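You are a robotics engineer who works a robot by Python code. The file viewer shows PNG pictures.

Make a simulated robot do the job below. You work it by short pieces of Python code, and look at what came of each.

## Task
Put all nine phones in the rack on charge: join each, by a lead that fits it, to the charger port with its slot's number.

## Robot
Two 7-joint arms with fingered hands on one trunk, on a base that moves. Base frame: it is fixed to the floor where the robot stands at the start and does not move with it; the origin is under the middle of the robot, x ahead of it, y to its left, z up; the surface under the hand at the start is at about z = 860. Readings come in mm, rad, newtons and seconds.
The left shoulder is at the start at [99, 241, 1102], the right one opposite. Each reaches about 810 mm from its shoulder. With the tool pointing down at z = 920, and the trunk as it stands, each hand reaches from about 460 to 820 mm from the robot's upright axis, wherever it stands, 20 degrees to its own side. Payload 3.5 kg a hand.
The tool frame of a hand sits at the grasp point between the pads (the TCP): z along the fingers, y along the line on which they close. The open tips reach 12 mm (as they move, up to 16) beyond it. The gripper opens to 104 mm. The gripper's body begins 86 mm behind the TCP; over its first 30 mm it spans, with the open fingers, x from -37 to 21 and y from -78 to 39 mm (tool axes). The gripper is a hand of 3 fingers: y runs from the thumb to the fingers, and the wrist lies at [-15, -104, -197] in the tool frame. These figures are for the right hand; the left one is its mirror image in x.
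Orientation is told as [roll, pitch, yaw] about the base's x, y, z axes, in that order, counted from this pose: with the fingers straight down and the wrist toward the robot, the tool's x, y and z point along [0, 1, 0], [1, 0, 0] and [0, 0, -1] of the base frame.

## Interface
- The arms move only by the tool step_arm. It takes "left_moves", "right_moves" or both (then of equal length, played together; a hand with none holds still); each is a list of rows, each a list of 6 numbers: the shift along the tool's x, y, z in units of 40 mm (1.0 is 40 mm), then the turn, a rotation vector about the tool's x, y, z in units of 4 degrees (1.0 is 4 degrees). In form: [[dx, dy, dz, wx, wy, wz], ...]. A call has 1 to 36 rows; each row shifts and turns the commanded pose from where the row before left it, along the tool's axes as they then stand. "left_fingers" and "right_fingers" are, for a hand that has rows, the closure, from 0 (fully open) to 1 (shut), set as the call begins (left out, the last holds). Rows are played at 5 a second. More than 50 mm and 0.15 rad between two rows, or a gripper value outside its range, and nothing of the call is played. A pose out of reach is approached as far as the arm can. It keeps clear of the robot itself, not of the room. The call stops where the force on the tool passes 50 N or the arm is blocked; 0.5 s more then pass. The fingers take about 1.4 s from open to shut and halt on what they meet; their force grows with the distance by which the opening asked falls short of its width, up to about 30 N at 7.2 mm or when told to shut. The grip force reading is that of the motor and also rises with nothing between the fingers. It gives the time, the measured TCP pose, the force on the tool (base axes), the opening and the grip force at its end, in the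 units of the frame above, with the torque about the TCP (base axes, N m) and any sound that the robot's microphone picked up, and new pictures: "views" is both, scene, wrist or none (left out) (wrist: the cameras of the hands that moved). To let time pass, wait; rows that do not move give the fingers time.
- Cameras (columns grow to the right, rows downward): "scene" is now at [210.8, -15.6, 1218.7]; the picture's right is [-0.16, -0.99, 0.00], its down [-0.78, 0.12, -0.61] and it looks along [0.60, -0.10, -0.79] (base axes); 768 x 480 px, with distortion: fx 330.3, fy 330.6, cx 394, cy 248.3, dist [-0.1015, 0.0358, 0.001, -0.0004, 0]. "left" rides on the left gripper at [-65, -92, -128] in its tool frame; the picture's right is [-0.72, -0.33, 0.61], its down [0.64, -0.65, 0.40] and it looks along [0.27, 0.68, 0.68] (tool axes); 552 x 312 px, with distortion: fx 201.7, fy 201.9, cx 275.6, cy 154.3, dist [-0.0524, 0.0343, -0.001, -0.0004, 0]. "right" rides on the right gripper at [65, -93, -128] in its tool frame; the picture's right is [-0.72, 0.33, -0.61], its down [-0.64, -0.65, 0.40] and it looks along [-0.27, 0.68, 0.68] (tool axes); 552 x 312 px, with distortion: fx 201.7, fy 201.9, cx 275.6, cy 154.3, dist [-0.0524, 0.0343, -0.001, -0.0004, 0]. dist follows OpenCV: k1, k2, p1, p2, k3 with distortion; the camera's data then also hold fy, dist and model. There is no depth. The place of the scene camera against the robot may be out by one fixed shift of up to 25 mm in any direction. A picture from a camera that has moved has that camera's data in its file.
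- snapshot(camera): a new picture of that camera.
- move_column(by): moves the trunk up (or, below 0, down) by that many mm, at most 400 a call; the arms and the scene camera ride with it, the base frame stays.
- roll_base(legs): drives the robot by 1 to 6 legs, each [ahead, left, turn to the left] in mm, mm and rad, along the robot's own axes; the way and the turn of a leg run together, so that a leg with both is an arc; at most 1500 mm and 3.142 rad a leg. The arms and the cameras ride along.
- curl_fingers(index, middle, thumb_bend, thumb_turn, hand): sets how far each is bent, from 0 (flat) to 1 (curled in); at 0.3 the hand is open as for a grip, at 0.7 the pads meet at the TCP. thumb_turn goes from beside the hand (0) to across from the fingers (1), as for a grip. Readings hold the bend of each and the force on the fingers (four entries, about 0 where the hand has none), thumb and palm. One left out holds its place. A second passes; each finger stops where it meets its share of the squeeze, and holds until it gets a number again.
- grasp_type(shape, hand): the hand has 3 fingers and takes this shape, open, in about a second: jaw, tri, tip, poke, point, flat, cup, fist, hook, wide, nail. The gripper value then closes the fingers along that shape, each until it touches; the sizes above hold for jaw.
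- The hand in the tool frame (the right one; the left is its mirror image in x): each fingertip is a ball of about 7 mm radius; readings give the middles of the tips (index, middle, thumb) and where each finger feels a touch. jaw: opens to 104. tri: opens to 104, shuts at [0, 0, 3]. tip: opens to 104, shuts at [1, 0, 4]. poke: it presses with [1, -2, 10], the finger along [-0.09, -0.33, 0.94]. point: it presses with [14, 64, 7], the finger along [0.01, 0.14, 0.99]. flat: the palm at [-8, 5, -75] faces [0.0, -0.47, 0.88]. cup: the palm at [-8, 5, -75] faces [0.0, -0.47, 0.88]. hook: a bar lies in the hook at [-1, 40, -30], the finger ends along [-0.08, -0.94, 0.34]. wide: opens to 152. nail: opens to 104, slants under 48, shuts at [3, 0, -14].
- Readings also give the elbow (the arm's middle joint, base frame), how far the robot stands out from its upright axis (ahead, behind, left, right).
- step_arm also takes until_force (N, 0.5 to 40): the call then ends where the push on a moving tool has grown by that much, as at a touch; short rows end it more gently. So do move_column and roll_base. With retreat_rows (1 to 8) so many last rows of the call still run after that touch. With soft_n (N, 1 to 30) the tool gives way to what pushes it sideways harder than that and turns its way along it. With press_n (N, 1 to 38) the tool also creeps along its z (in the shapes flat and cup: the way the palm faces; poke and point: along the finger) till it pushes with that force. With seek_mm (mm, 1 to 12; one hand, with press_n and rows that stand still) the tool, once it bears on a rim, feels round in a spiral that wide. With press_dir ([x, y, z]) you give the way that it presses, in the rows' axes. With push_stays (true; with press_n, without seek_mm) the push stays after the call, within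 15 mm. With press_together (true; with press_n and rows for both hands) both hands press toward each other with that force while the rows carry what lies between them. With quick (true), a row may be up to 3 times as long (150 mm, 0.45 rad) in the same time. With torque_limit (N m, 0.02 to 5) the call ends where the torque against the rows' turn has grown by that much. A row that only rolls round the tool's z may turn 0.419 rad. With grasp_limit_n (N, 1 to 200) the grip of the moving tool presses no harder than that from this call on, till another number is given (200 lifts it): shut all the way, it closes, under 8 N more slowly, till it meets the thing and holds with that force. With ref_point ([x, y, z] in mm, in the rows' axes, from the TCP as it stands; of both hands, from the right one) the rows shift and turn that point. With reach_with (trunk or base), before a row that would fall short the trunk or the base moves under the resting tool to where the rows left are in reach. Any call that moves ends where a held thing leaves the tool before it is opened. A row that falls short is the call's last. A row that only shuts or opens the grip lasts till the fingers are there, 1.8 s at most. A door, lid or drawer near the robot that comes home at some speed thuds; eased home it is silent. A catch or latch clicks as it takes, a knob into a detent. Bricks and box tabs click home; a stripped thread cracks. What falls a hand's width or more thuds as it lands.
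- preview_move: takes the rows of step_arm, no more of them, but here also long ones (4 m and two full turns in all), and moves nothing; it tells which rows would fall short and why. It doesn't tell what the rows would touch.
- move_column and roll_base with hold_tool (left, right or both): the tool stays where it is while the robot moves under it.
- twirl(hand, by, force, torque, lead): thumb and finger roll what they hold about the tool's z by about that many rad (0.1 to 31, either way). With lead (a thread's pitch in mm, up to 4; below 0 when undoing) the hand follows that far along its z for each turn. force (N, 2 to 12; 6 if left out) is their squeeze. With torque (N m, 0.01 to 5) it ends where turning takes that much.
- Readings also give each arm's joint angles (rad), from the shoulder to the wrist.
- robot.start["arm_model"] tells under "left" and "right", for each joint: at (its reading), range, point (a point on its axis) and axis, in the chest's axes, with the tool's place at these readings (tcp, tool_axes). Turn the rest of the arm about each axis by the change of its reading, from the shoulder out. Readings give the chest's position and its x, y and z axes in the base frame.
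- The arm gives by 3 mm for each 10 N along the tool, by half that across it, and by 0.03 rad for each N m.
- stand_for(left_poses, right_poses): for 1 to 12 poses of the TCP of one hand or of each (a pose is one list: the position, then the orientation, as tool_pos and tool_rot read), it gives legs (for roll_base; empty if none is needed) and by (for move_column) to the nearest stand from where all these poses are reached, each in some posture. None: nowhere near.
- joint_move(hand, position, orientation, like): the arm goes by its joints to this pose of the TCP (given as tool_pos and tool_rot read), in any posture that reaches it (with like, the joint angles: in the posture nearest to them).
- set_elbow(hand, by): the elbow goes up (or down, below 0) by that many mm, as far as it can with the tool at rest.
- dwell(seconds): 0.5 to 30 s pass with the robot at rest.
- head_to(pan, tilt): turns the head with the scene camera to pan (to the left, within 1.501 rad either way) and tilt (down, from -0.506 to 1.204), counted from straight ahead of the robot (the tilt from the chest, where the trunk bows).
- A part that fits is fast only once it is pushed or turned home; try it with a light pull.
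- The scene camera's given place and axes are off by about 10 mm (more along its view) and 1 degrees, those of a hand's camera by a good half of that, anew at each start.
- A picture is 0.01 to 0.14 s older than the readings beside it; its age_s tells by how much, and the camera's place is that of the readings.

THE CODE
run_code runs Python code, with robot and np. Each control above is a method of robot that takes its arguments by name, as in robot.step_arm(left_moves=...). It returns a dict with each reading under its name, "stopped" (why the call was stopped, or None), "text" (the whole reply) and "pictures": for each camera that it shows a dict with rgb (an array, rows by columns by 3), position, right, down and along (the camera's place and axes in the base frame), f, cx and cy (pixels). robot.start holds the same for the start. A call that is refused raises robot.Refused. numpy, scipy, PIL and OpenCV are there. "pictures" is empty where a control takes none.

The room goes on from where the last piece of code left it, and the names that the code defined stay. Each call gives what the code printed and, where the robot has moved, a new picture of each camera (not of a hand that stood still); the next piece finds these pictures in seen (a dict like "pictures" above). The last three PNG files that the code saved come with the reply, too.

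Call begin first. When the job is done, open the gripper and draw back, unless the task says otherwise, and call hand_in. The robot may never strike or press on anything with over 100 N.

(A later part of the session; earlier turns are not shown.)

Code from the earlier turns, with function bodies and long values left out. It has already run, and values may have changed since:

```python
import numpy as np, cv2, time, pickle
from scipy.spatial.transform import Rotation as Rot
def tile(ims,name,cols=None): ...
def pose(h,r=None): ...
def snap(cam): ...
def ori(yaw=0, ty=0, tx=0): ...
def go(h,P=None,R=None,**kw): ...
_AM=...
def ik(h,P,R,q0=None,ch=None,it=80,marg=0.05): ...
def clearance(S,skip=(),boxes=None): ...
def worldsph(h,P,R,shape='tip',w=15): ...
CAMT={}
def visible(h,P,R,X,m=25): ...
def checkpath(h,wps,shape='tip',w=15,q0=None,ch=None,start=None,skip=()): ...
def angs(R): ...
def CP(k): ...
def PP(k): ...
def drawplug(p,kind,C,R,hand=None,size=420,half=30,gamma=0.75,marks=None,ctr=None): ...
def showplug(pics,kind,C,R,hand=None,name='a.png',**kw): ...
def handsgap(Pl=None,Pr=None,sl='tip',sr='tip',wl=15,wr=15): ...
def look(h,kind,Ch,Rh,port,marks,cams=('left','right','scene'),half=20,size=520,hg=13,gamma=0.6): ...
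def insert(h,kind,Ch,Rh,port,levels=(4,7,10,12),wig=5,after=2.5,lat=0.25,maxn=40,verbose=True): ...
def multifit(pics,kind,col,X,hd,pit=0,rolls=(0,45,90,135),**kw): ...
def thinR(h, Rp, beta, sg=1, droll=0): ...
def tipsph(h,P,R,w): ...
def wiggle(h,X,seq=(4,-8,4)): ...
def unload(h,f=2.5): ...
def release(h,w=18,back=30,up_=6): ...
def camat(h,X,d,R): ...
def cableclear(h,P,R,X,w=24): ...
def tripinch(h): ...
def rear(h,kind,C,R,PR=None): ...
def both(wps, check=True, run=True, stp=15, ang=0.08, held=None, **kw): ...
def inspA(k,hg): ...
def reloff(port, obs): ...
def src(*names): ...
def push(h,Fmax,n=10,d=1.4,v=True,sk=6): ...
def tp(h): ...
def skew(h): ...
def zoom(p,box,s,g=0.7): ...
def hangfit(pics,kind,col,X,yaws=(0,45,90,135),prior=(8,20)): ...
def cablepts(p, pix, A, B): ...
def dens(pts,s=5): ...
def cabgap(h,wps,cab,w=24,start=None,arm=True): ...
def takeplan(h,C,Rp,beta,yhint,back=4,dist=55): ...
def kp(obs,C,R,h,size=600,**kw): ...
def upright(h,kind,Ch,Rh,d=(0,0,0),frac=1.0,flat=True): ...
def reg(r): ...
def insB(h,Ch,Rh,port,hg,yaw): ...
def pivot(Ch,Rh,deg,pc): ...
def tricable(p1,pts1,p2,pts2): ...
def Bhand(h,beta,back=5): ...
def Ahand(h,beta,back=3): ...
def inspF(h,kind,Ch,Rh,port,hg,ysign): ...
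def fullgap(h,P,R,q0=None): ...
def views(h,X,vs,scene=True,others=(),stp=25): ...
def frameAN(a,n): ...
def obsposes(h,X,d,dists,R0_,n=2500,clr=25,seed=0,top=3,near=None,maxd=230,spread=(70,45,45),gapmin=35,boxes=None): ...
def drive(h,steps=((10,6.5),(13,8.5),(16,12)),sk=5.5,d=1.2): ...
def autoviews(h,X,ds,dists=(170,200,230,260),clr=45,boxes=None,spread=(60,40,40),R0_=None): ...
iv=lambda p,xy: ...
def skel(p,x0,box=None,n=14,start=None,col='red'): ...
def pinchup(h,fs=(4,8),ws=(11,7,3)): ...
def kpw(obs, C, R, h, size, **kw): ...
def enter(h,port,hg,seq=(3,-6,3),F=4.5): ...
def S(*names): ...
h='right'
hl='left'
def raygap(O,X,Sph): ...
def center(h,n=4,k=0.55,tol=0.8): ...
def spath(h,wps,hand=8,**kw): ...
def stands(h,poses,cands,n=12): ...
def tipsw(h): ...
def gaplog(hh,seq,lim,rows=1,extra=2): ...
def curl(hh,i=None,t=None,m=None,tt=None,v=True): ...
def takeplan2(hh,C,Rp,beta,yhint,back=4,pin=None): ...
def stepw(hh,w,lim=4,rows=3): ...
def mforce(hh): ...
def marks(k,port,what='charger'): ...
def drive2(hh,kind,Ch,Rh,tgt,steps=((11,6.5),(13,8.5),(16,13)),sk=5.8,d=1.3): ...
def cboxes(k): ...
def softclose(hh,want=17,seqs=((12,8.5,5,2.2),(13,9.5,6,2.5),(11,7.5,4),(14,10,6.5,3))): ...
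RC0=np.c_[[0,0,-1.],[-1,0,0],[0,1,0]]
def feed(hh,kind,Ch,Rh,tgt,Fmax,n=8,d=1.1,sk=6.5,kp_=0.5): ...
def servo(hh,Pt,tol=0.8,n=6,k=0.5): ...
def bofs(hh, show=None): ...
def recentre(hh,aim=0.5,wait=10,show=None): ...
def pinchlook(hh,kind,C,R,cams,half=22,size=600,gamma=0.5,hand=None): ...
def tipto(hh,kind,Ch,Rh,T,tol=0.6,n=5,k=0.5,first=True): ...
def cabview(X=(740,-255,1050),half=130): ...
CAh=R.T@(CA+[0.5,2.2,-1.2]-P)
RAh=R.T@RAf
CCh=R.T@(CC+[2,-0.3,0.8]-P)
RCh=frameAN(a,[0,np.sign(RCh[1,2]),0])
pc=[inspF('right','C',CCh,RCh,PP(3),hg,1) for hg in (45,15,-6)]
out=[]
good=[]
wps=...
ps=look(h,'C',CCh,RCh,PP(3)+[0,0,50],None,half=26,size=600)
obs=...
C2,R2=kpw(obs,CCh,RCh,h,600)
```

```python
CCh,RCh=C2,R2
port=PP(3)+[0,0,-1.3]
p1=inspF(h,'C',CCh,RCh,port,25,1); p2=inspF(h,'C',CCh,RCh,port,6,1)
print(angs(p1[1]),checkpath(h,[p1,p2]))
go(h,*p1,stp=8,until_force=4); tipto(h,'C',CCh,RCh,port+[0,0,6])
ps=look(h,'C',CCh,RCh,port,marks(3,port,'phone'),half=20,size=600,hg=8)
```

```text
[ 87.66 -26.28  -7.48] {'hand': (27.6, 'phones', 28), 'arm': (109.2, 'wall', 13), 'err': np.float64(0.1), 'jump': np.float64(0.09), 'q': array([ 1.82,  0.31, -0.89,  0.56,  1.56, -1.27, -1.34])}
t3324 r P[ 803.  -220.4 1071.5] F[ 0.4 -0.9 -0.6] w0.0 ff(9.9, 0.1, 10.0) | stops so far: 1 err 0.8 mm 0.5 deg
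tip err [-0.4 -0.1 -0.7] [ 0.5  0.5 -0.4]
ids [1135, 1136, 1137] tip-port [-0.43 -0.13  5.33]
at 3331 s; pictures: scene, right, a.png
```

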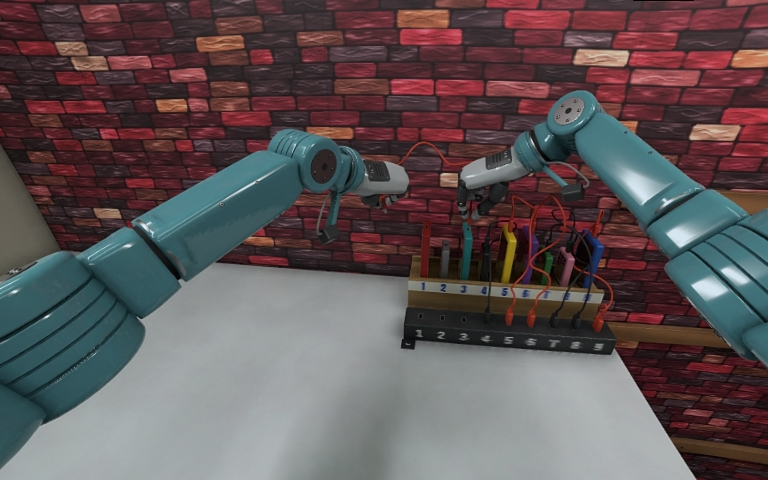

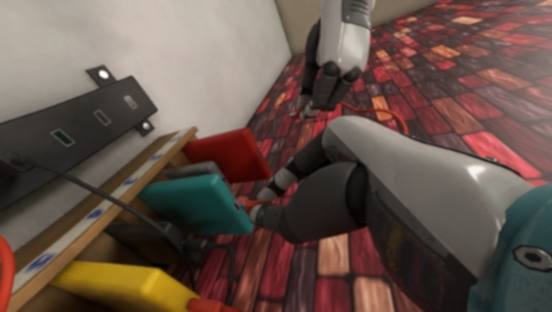

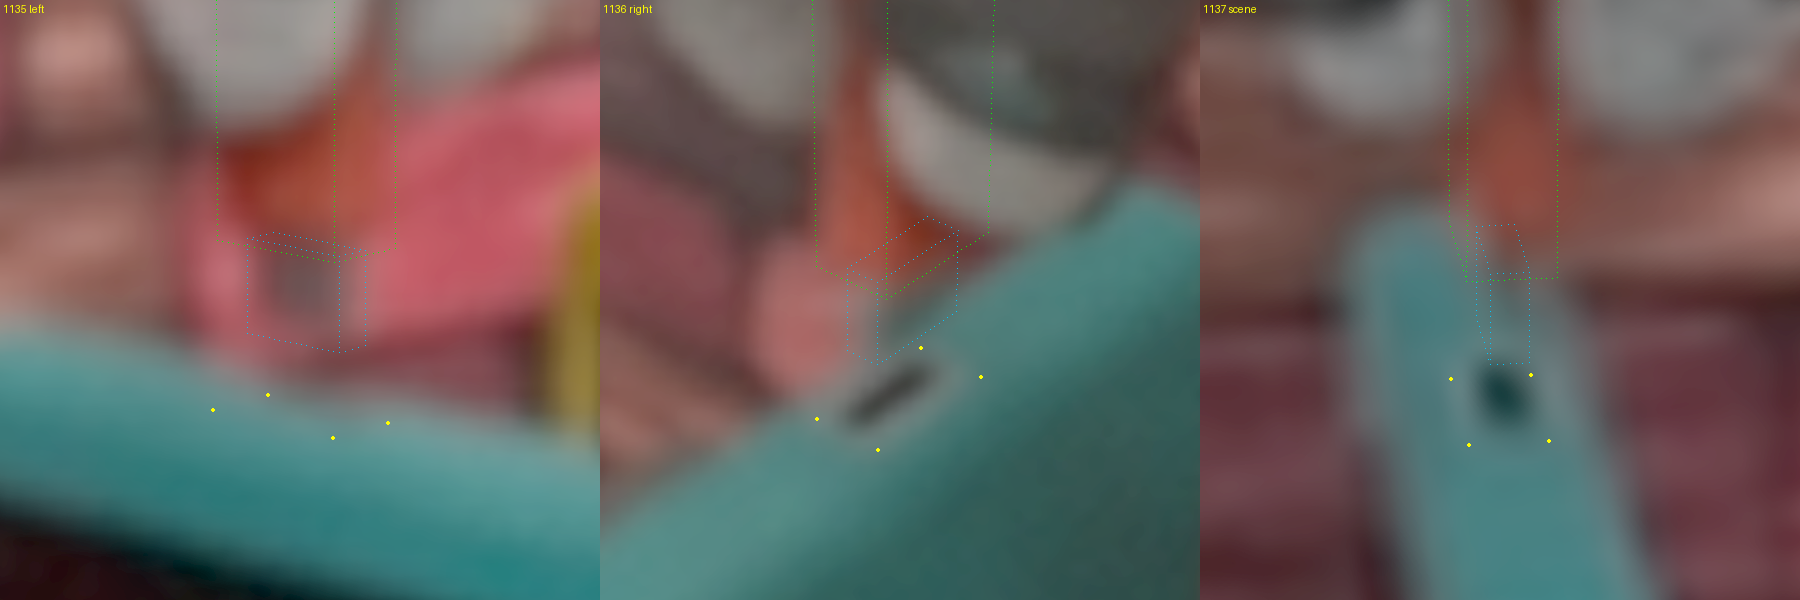

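```python
tgt=port+[-0.8,0.3,0]
tipto(h,'C',CCh,RCh,tgt+[0,0,2.0],first=False,tol=0.5)
feed(h,'C',CCh,RCh,tgt,3.5,n=8,d=1.0)
ps=look(h,'C',CCh,RCh,port,marks(3,port,'phone'),half=20,size=600,hg=8); tp(h)
```

```text
tip err [-0.4  0.2  1.1] [0.9 0.1 0.1]
(0.6,-0.5,1.3) F(-0.1,-0.2,-0.1) sk-1.4 | (0.5,-1.3,1.8) F(-0.1,0.1,0.6) sk-1.4 | (0.1,-1.1,0.4) F(-0.2,-0.2,1.6) sk-2.6 | (0.2,-1.2,0.2) F(-0.2,-0.3,2.0) sk-2.6 | (0.2,1.6,-1.3) F(0.0,-0.1,3.2) sk-2.6 | (0.2,1.1,-0.3) F(-0.4,0.1,3.9) sk-2.1 grip [10.4, 10.6] 
ids [1138, 1139, 1140] tip-port [-0.62  1.39 -0.26]
right tip [0.67, 1.0, 0.7, 1.0] [[1.2, 8.9, 3.7], [-9.0, -1.8, -58.8], [-0.9, -7.6, 2.8]] 0.9 [10.4, 10.6] [[-0.3, 4.1, 3.8], None, [0.9, -3.0, 3.1]]
at 3339 s; pictures: scene, right, a.png
```

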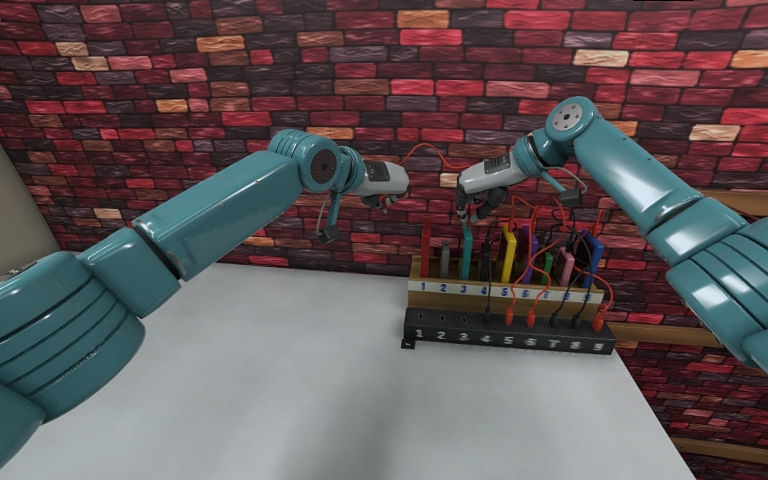

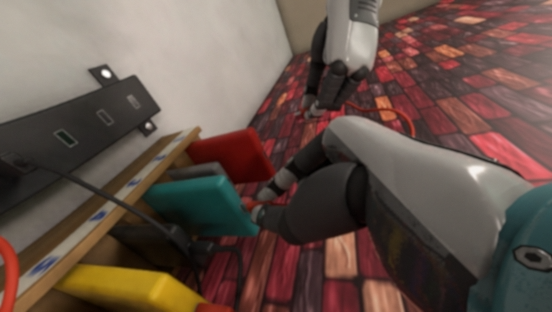

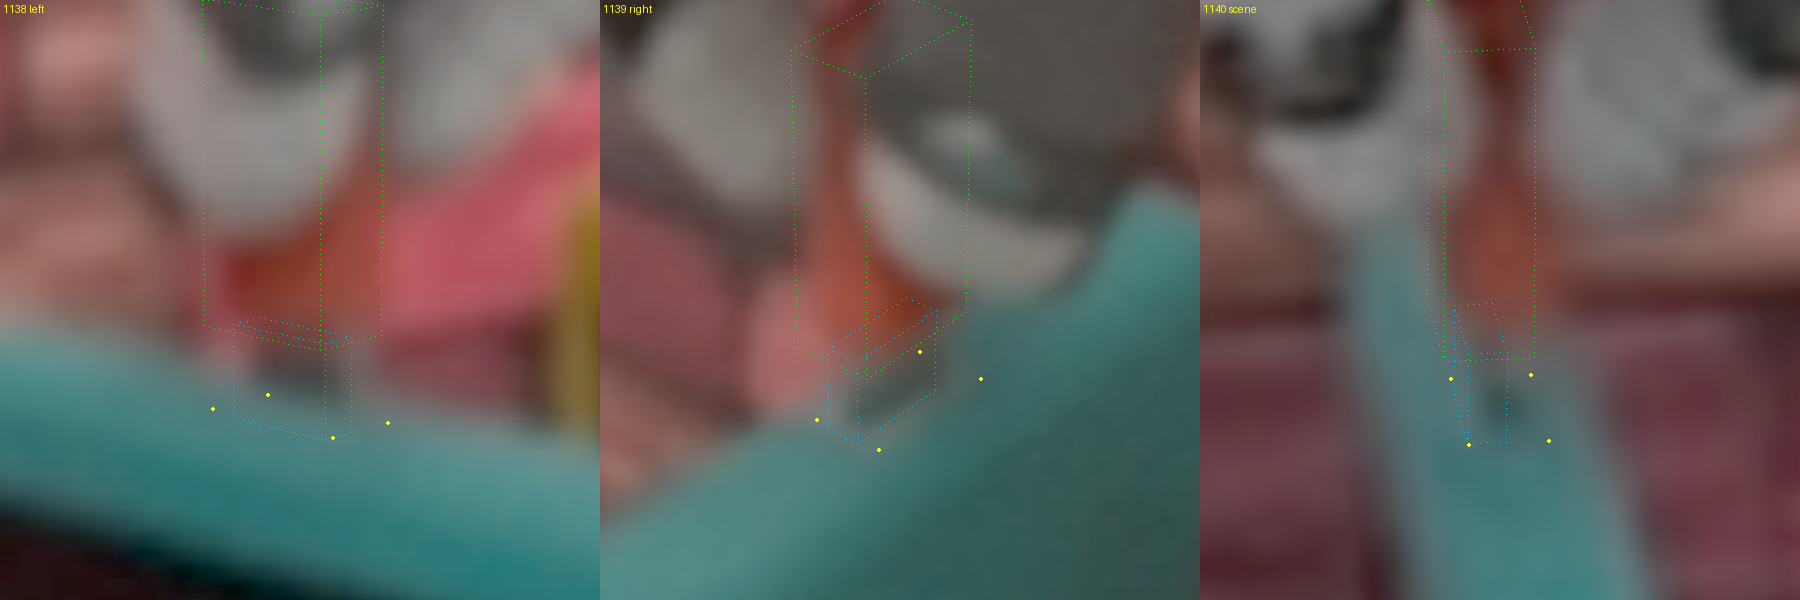

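```python
tgt2=tgt+[0.1,0.8,0]
ok=drive2(h,'C',CCh,RCh,tgt2,steps=((12,6.5),(14,8.5)))
print(ok); ps=look(h,'C',CCh,RCh,port,marks(3,port,'phone'),half=20,size=600,hg=8); tp(h)
```

```text
(-0.2,0.4,-0.3) F(-0.0,-0.3,5.0) sk-2.2 | (-1.5,-0.8,-1.5) F(-0.4,-0.3,6.2) sk-1.8 | (-1.0,0.6,-2.9) F(-0.0,-0.6,6.9) sk-1.8 grip [13.6, 14.2] 
(-1.2,0.3,-3.2) F(-0.6,-0.3,8.5) sk-1.8 grip [15.3, 16.0] 
False
ids [1141, 1142, 1143] tip-port [-1.86  1.36 -3.16]
right tip [0.67, 1.0, 0.7, 1.0] [[1.1, 8.5, 4.4], [-9.0, -1.8, -58.8], [-0.7, -7.2, 2.4]] 0.1 [15.3, 16.0] [[1.2, 5.0, 4.1], None, [0.4, -1.5, 3.8]]
at 3344 s; pictures: scene, a.png
```

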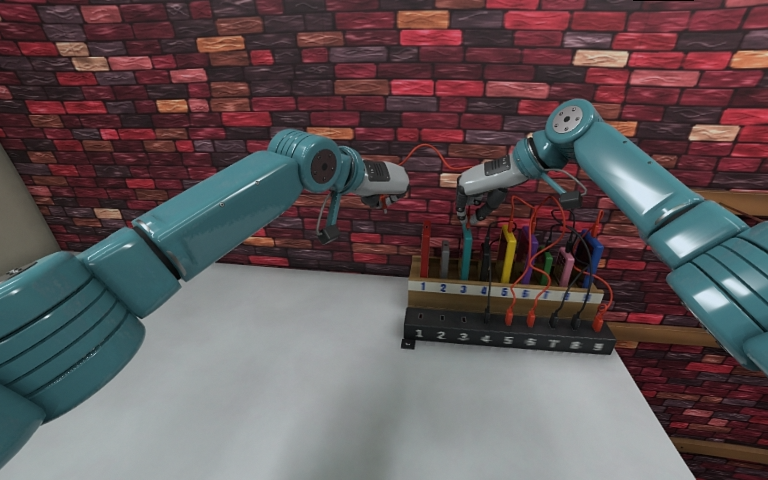

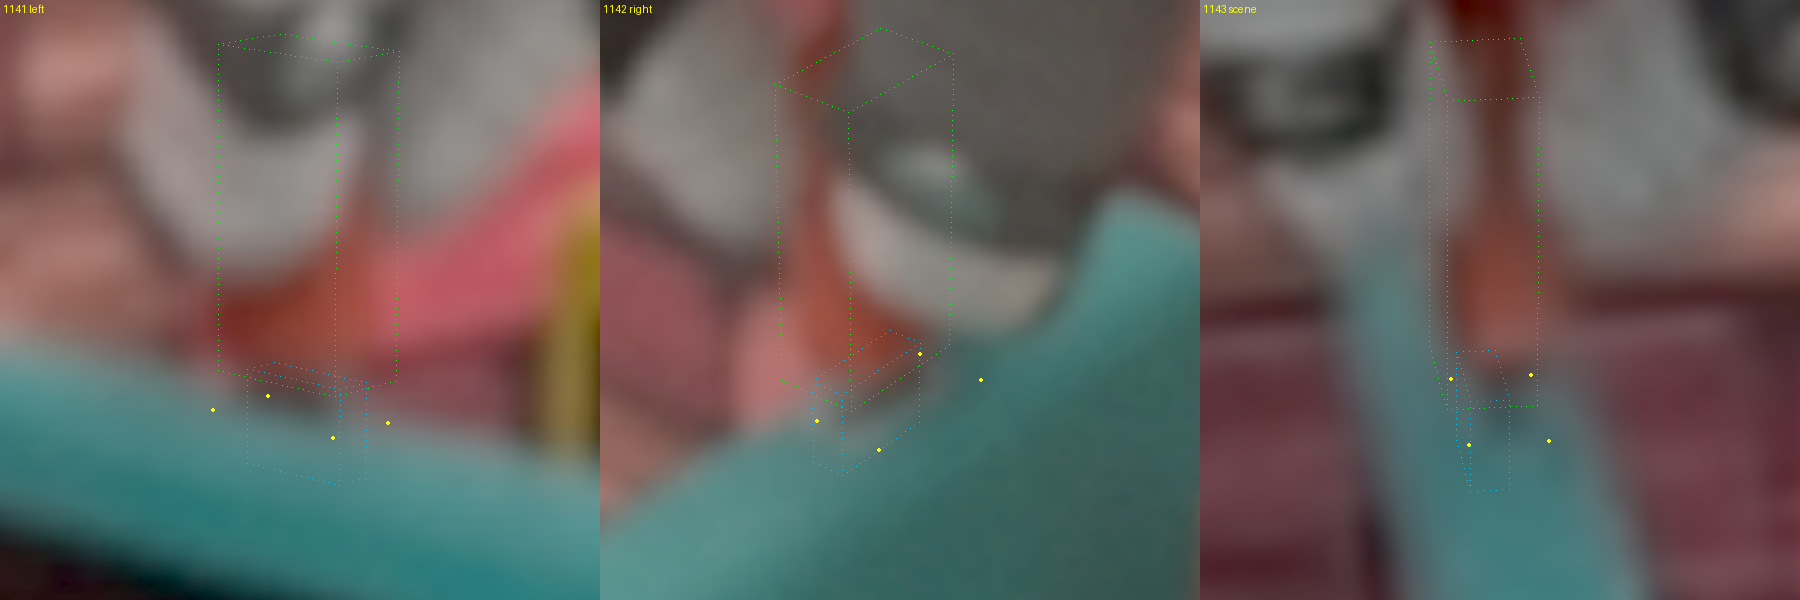

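```python
tgt2=tgt+[0.0,0.5,0]
ok=drive2(h,'C',CCh,RCh,tgt2,steps=((16,12.5),))
print(ok); ps=look(h,'C',CCh,RCh,port,marks(3,port,'phone'),half=20,size=600,hg=8); tp(h)
```

```text
(-0.8,1.6,-3.2) F(-0.6,-0.7,9.4) sk-1.3 | (-0.7,1.2,-3.5) F(-0.9,-0.9,10.2) sk-1.3 | (0.7,0.3,-5.6) F(-1.6,-0.3,11.9) sk-1.3 | (-0.6,-0.8,-6.4) F(-1.0,-0.1,9.3) sk-1.3['heard: snap'] grip [18.0, 18.6] 
True
ids [1144, 1145, 1146] tip-port [-1.36 -0.01 -6.35]
right tip [0.67, 1.0, 0.7, 1.0] [[1.1, 8.5, 4.4], [-9.0, -1.8, -58.8], [-0.2, -7.5, 3.0]] 0.2 [18.0, 18.6] [[1.0, 5.0, 4.3], None, [-0.4, -2.2, 3.1]]
at 3348 s; pictures: scene, right, a.png
```

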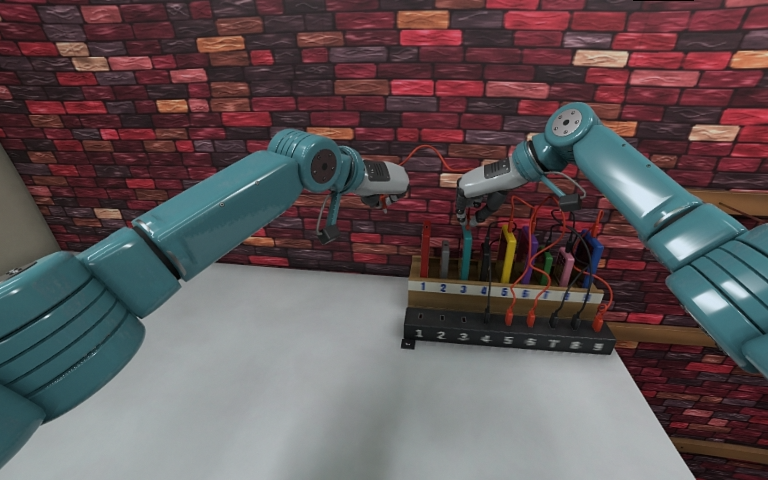

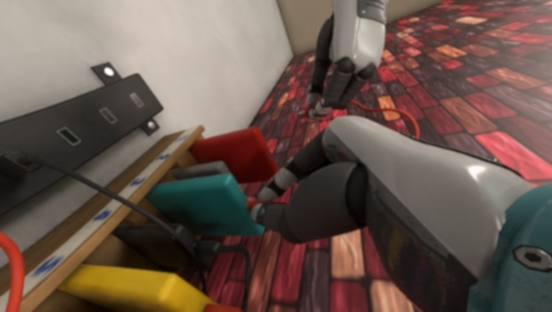

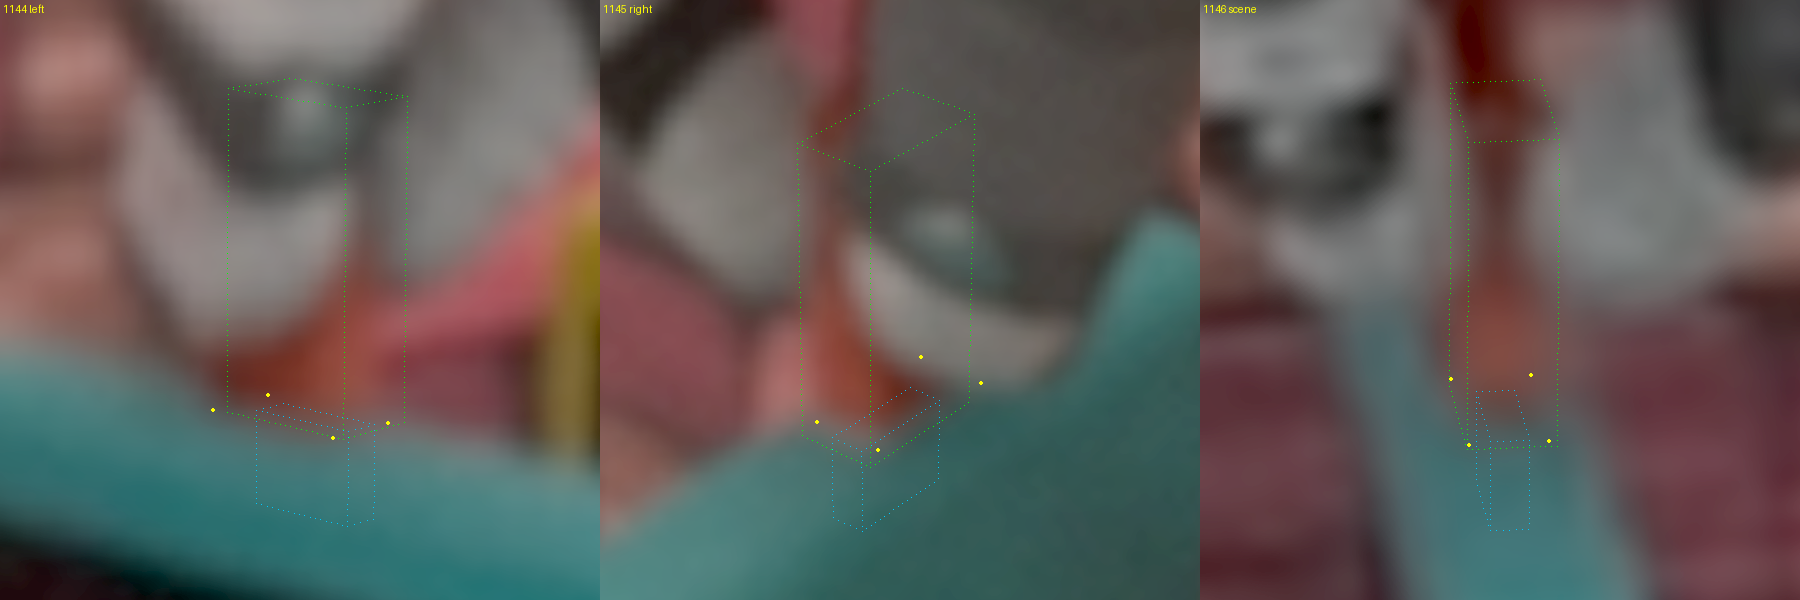

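```python
push(h,12.8,n=5,d=1.2)
release(h,w=20,back=30,up_=8)
ps=look(h,None,CCh,RCh,port,marks(3,port,'phone'),half=26,size=600,hg=12) if False else [snap(c) for c in ('left','right','scene')]
tile([drawplug(q,None,port+[0,0,12],RC0,None,half=26,size=600,marks=marks(3,port,'phone'),gamma=0.6) for q in ps],'a.png')
```

```text
z1039.9 F(-0.2,-0.1,11.2) sk(-1.7,-2.1) | z1039.6 F(-1.3,0.5,11.7) sk(-1.8,-3.5) | z1038.6 F(-1.6,-0.9,12.3) sk(-3.7,-3.7) | z1038.1 F(-1.4,-0.6,13.5) sk(-3.7,-3.7) grip [18.1, 19.0] 
unloaded [-2.39  1.51  2.2 ]
t3358 r P[ 791.2 -224.6 1074.2] F[ 0.1 -0.4  0.5] w20.4 ff(0.1, 0.0, 0.0) | stops so far: 1 err 1.9 mm 0.0 deg
at 3358 s; pictures: scene, right, a.png
```

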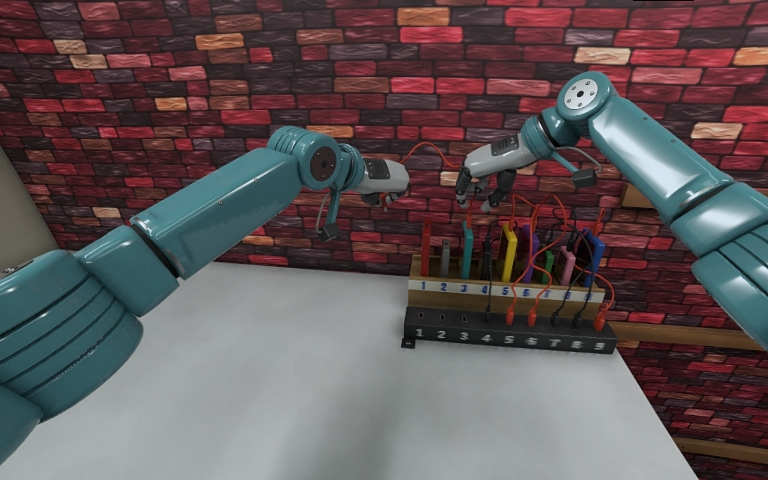

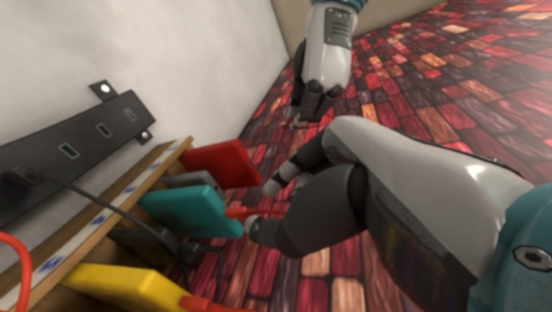

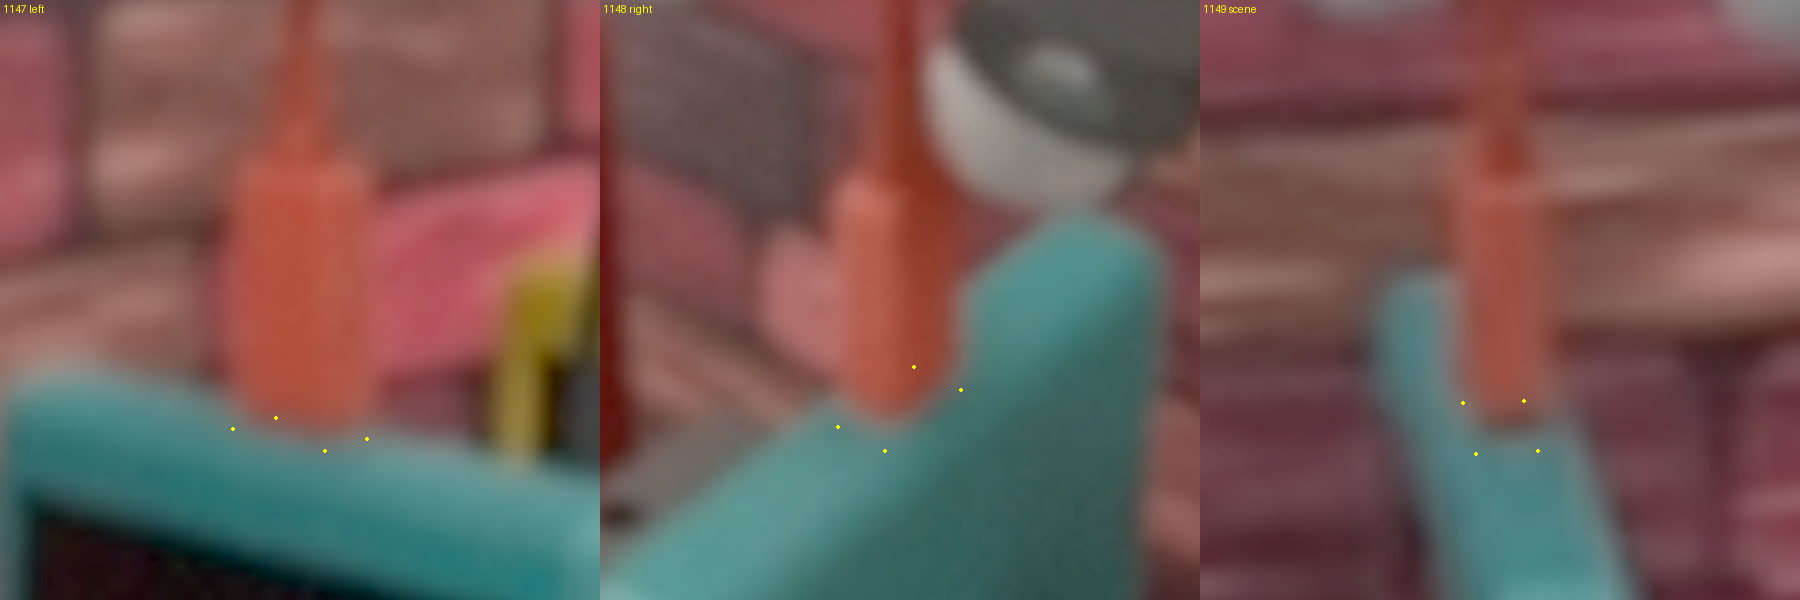

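```python
P,R=pose(h)
go(h,P+[-45,-3,18],R,stp=8,until_force=3)
go(h,(660,-280,1110),ori(75,-27,0),stp=15)
res=obsposes(h,CP(3)+[0,0,10],(-0.45,-0.75,0.5),(170,200,230,260),ori(45,-35,-20),n=2500,clr=35,top=4,spread=(60,35,45),boxes=cboxes(4))
pa=[inspF('left','A',CAh,RAh,CP(3),hg,-1) for hg in (40,-9)]
for r_ in res: print(handsgap(Pl=pa[0],Pr=(r_[2],r_[3])),handsgap(Pl=pa[1],Pr=(r_[2],r_[3])))
```

```text
t3360 r P[ 747.1 -229.  1090.7] F[-0.  -1.  -0.2] w20.4 ff(0.1, 0.0, 0.1) | stops so far: 1 err 2.2 mm 0.0 deg
t3362 r P[ 658.6 -279.5 1108.3] F[0.3 0.2 0. ] w20.4 ff(0.0, 0.0, 0.0) | stops so far: 1 err 2.2 mm 0.3 deg
369 260 [ 634. -251. 1060.] [ 99. -53. -41.]
370 260 [ 632. -251. 1065.] [ 98. -54. -43.]
372 260 [ 635. -253. 1068.] [102. -65. -34.]
15.1 40.7
18.8 43.2
17.5 43.0
at 3362 s; pictures: scene, right
```

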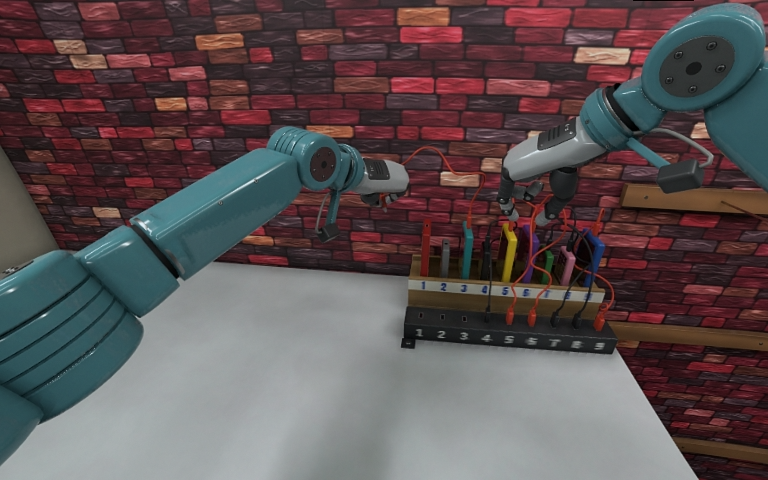

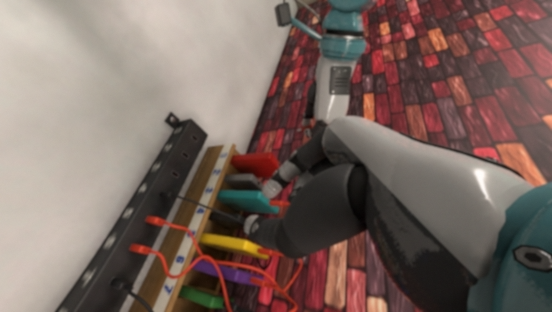

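```python
def obssearch(hh,X,ctr,box,a0,sp,other,cond,boxes,n=5000,clr=30,gapmin=40,top=8,seed=1,wr=1.0):
    c=CAMT[hh][0]; rg=np.random.default_rng(seed); out=[]; oh='left' if hh=='right' else 'right'
    So=np.concatenate([worldsph(oh,*p) for p in other]); Rc=pose(hh)[1]
    for k in range(n):
        a=np.array(a0,float)+rg.uniform(-1,1,3)*sp; R=ori(*a); P=np.array(ctr,float)+rg.uniform(-1,1,3)*box
        cam=P+R@c; d=cam-X; L=np.linalg.norm(d)
        if not cond(d/L) or not visible(hh,P,R,X,m=30): continue
        S_=np.r_[worldsph(hh,P,R),[np.r_[P+R@[0,0,20],14]]]; cl=clearance(S_,boxes=boxes)[0]
        if cl<clr: continue
        g=(np.linalg.norm(S_[:,None,:3]-So[None,:,:3],axis=2)-S_[:,None,3]-So[None,:,3]).min()
        if g<gapmin: continue
        out.append((L+wr*np.degrees(Rot.from_matrix(Rc.T@R).magnitude()),L,P,a,d/L,cl,g))
    out.sort(key=lambda t:t[0]); good=[]; m=_AM[hh]['rng']
    for o_ in out[:150]:
        q_,e=ik(hh,o_[2],ori(*o_[3]),it=40); mg=np.minimum(q_-m[:,0],m[:,1]-q_).min()
        if e<1 and mg>0.2:
            good.append((o_[2],ori(*o_[3]))); print(len(good)-1,'L',round(o_[1]),o_[2].round(0),o_[3].round(0),o_[4].round(2),'clr',round(o_[5]),'gap',round(o_[6]),'mg %.2f'%mg)
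            if len(good)>=top: break
    return good
pa=[inspF('left','A',CAh,RAh,CP(3),hg,-1) for hg in (60,20,-9)]
good=obssearch(h,CP(3)+[0,0,10],(610,-310,1000),(70,80,70),(50,-25,-15),(60,40,40),pa,lambda d:d[1]<-0.55 and d[2]<0.6,cboxes(4),n=8000,wr=0.5)
```

```text
0 L 299 [ 619. -333.  940.] [ 48. -39. -40.] [-0.81 -0.57  0.1 ] clr 39 gap 48 mg 0.23
1 L 297 [ 621. -325.  987.] [ 49. -50. -50.] [-0.77 -0.63  0.15] clr 38 gap 42 mg 0.25
2 L 301 [ 567. -266.  939.] [105. -36. -10.] [-0.74 -0.6   0.3 ] clr 49 gap 42 mg 0.42
3 L 307 [ 634. -335.  971.] [ 58. -22. -38.] [-0.7  -0.65  0.29] clr 31 gap 52 mg 0.46
4 L 312 [ 633. -344.  989.] [ 52. -25. -31.] [-0.72 -0.58  0.38] clr 31 gap 55 mg 0.33
5 L 305 [ 622. -341.  978.] [ 45. -33. -53.] [-0.77 -0.62  0.16] clr 38 gap 59 mg 0.30
6 L 313 [ 625. -338.  985.] [ 67. -51. -34.] [-0.69 -0.69  0.22] clr 35 gap 53 mg 0.34
7 L 315 [ 613. -339.  961.] [ 52. -23. -52.] [-0.75 -0.65  0.14] clr 50 gap 56 mg 0.40
at 3362 s; pictures: none, as the robot has not moved
```

```python
pob=(np.array([625,-345,985.]),ori(55,-25,-34))
pA=inspF('left','A',CAh,RAh,CP(3),34,-1)
wps=[(((740,-95,1060),ori(-62,46,-12)),((610,-330,1060),ori(65,-26,-20))),(((680,-170,1020),ori(-80,44,-4)),pob),(pA,None)]
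both(wps,stp=14); servo(hl,pA[0]); 
print(mforce(hl)); tp(hl)
ps=look(hl,'A',CAh,RAh,CP(3)+[0,0,40],None,half=26,size=600)
```

```text
{'gap': 59.7, 'len': 269, 'err': 0.3, 'clr': (42.3, 'phones', 28, 'left')}
t3367 l P[ 694.8 -219.9  956. ] F[0.2 0.9 0. ] w7.8 ff(8.4, 0.0, 8.5) | stops so far: 1 err 2.3
t3367 r P[ 622.6 -345.1  987. ] F[-0.4 -0.3  0.3] w20.4 ff(0.0, 0.0, 0.1) | stops so far: 1 err 3.1
servo 5 [-0.1 -1.4 -0.2]
[-0.23 -0.05 -0.1 ]
left tip [0.69, 1.0, 0.68, 1.0] [[-1.7, 8.6, 3.1], [9.0, -2.3, -59.2], [-1.0, -9.2, 2.2]] 7.7 [8.5, 8.5] [[-0.5, 4.8, 2.8], None, [-1.3, -2.0, 3.4]]
ids [1150, 1151, 1152] tip-port [-0.2  -1.41 -6.18]
at 3373 s; pictures: scene, right, left, a.png
```

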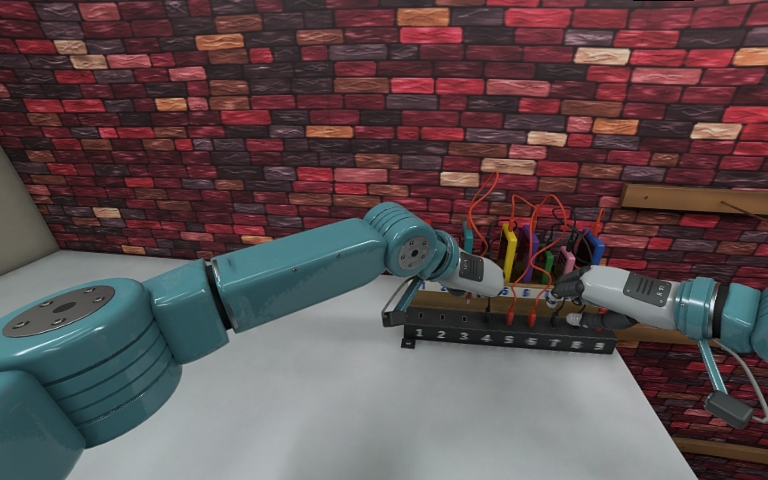

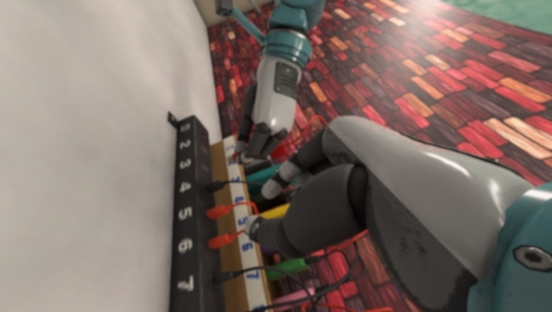

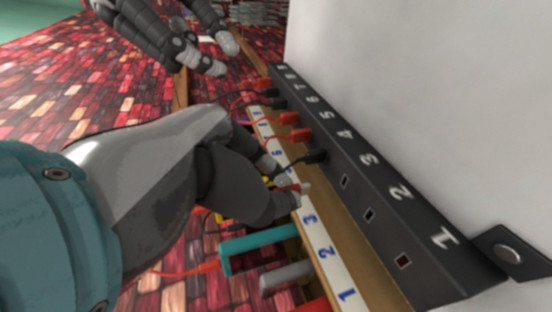

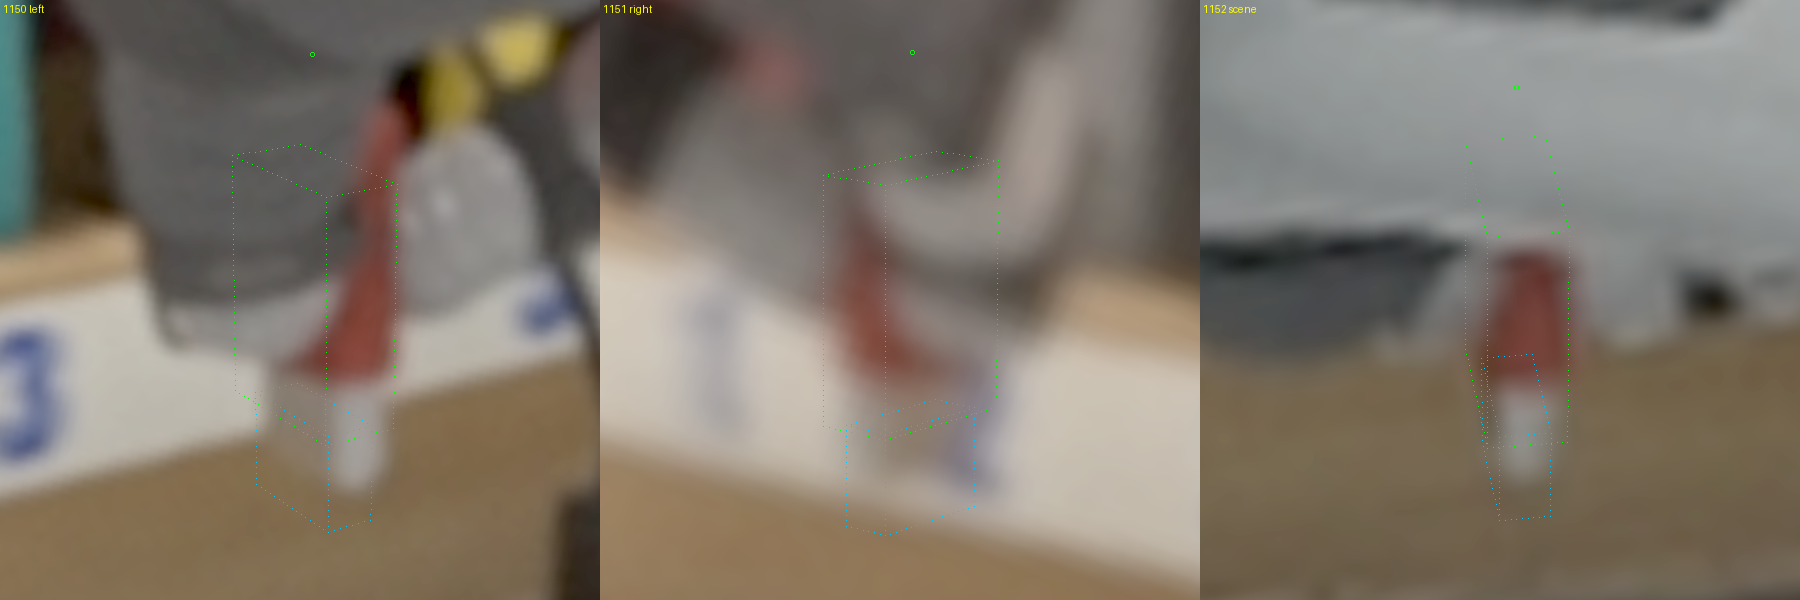

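```python
obs=[(ps[0],(357,490),(20,-6,0)),(ps[0],(275,448),(20,6,2.25)),(ps[0],(362,383),(11,-7.5,0)),(ps[0],(402,110),(-11,-7.5,-3.5)),(ps[2],(1524,480),(20,-6,0)),(ps[2],(1530,392),(11,-7.5,0)),(ps[1],(885,395),(11,-7.5,-3.5)),(ps[1],(875,488),(20,-6,-1))]
C2,R2=kpw(obs,CAh,RAh,hl,600,prior=((6,3,2),(6,15,15)))
showplug(ps,'A',C2,R2,hl,half=26,size=600,name='b.png')
CAh,RAh=C2,R2
port=CP(3)+[0,1,0]
p1=inspF(hl,'A',CAh,RAh,port,20,-1); print(angs(p1[1]),checkpath(hl,[p1,inspF(hl,'A',CAh,RAh,port,4,-1)]))
go(hl,*p1,stp=6,until_force=4); tipto(hl,'A',CAh,RAh,port+[0,0,5])
ps=look(hl,'A',CAh,RAh,port,marks(3,port,'charger'),half=22,size=600,hg=8)
```

```text
kp change [-4.  -1.  -1.5  5.3 -2.6  6.4] rms 0.32 C [1.6 1.  4.5] a [-0.772, -0.053, 0.633]
world axes [[-0.111, 0.052, -0.992], [-0.989, 0.095, 0.116], [0.1, 0.994, 0.041]]
[-80.87  50.53  -4.77] {'hand': (21.7, 'charger', 28), 'arm': (150.6, 'table', 13), 'err': np.float64(0.3), 'jump': np.float64(0.26), 'q': array([ 1.68,  0.01, -1.59,  1.22,  0.92, -0.52, -0.43])}
t3374 l P[ 695.  -216.7  938.7] F[ 0.7  0.3 -0.3] w7.7 ff(8.4, 0.0, 8.5) | stops so far: 1 err 2.3 mm 0.4 deg
tip err [ 0.1 -0.2 -0.8] [ 0.   0.  -0.3]
ids [1153, 1154, 1155] tip-port [ 0.13 -0.15  4.24]
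at 3376 s; pictures: scene, left, b.png, a.png
```

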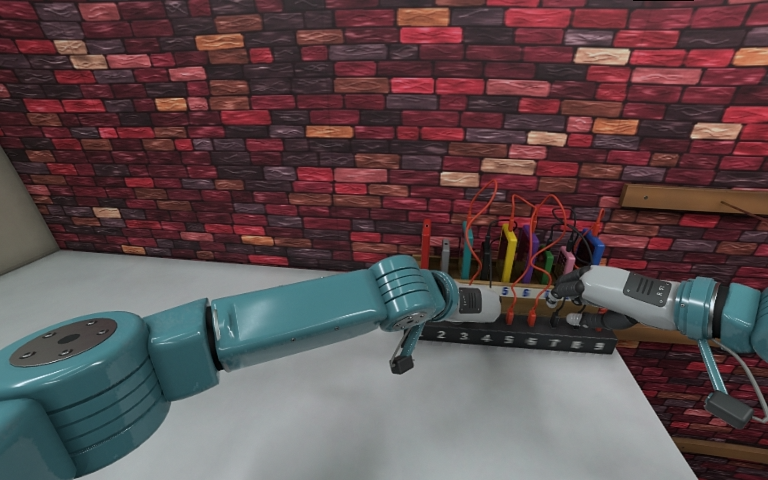

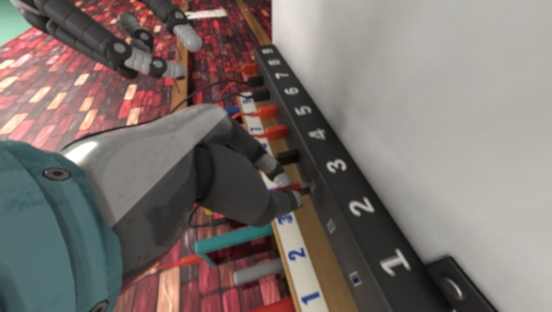

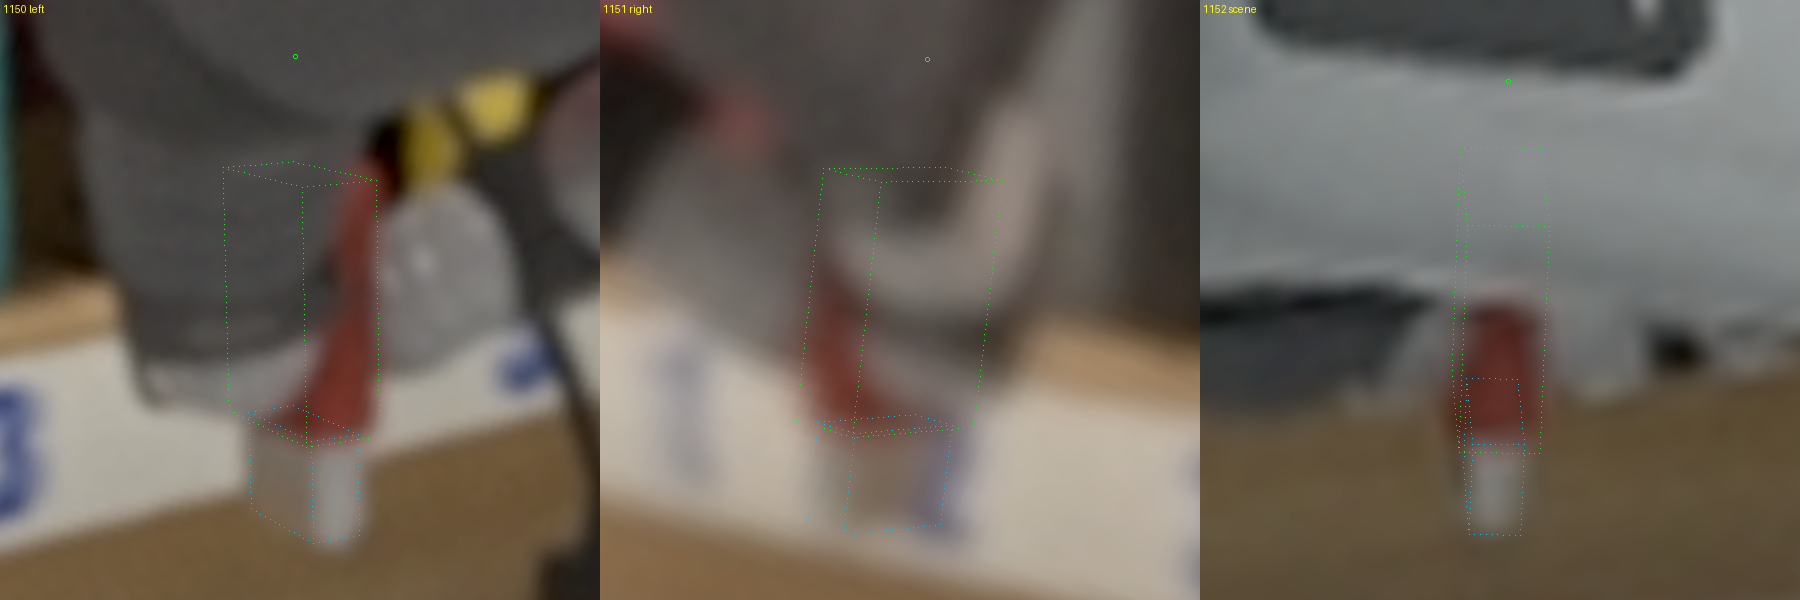

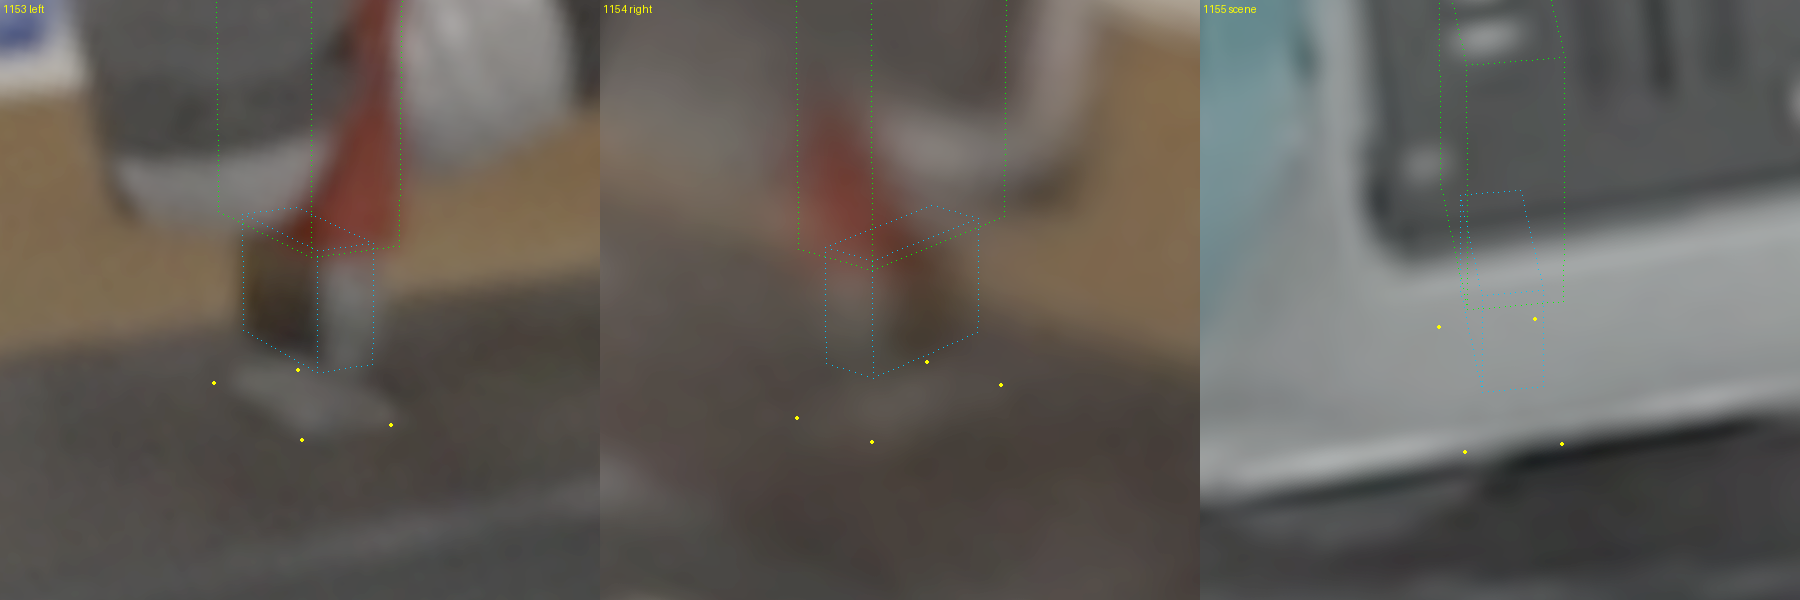

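```python
tgt=port+[0,-0.1,0]
feed(hl,'A',CAh,RAh,tgt,4.5,n=10,d=1.1)
ps=look(hl,'A',CAh,RAh,port,marks(3,port,'charger'),cams=('left','right'),half=22,size=600,hg=8); tp(hl)
```

```text
(-1.2,-0.5,3.0) F(-0.1,-0.2,0.0) sk-0.7 | (1.0,-1.0,1.8) F(-0.2,-0.1,-0.1) sk-0.7 | (0.2,-0.8,-0.7) F(-0.1,-0.6,0.4) sk-0.7 | (1.4,-1.3,-1.5) F(0.1,0.0,1.1) sk-0.7 | (-0.6,0.0,-0.6) F(0.2,-0.8,1.5) sk0.4 | (-0.2,0.1,-0.6) F(-0.8,-0.9,2.5) sk0.4 | (0.1,0.6,-1.4) F(-1.4,-0.5,3.9) sk0.4 | (-0.9,-0.4,-1.3) F(-1.7,-0.9,5.1) sk0.4 grip [9.0, 8.2] 
ids [1156, 1157] tip-port [-0.88 -0.46 -1.25]
left tip [0.69, 1.0, 0.67, 1.0] [[-0.6, 9.8, 2.6], [9.0, -2.3, -59.2], [-1.0, -9.2, 2.2]] 8.9 [9.0, 8.2] [[-0.3, 4.7, 3.3], None, [-1.3, -3.2, 2.1]]
at 3383 s; pictures: scene, left, a.png
```

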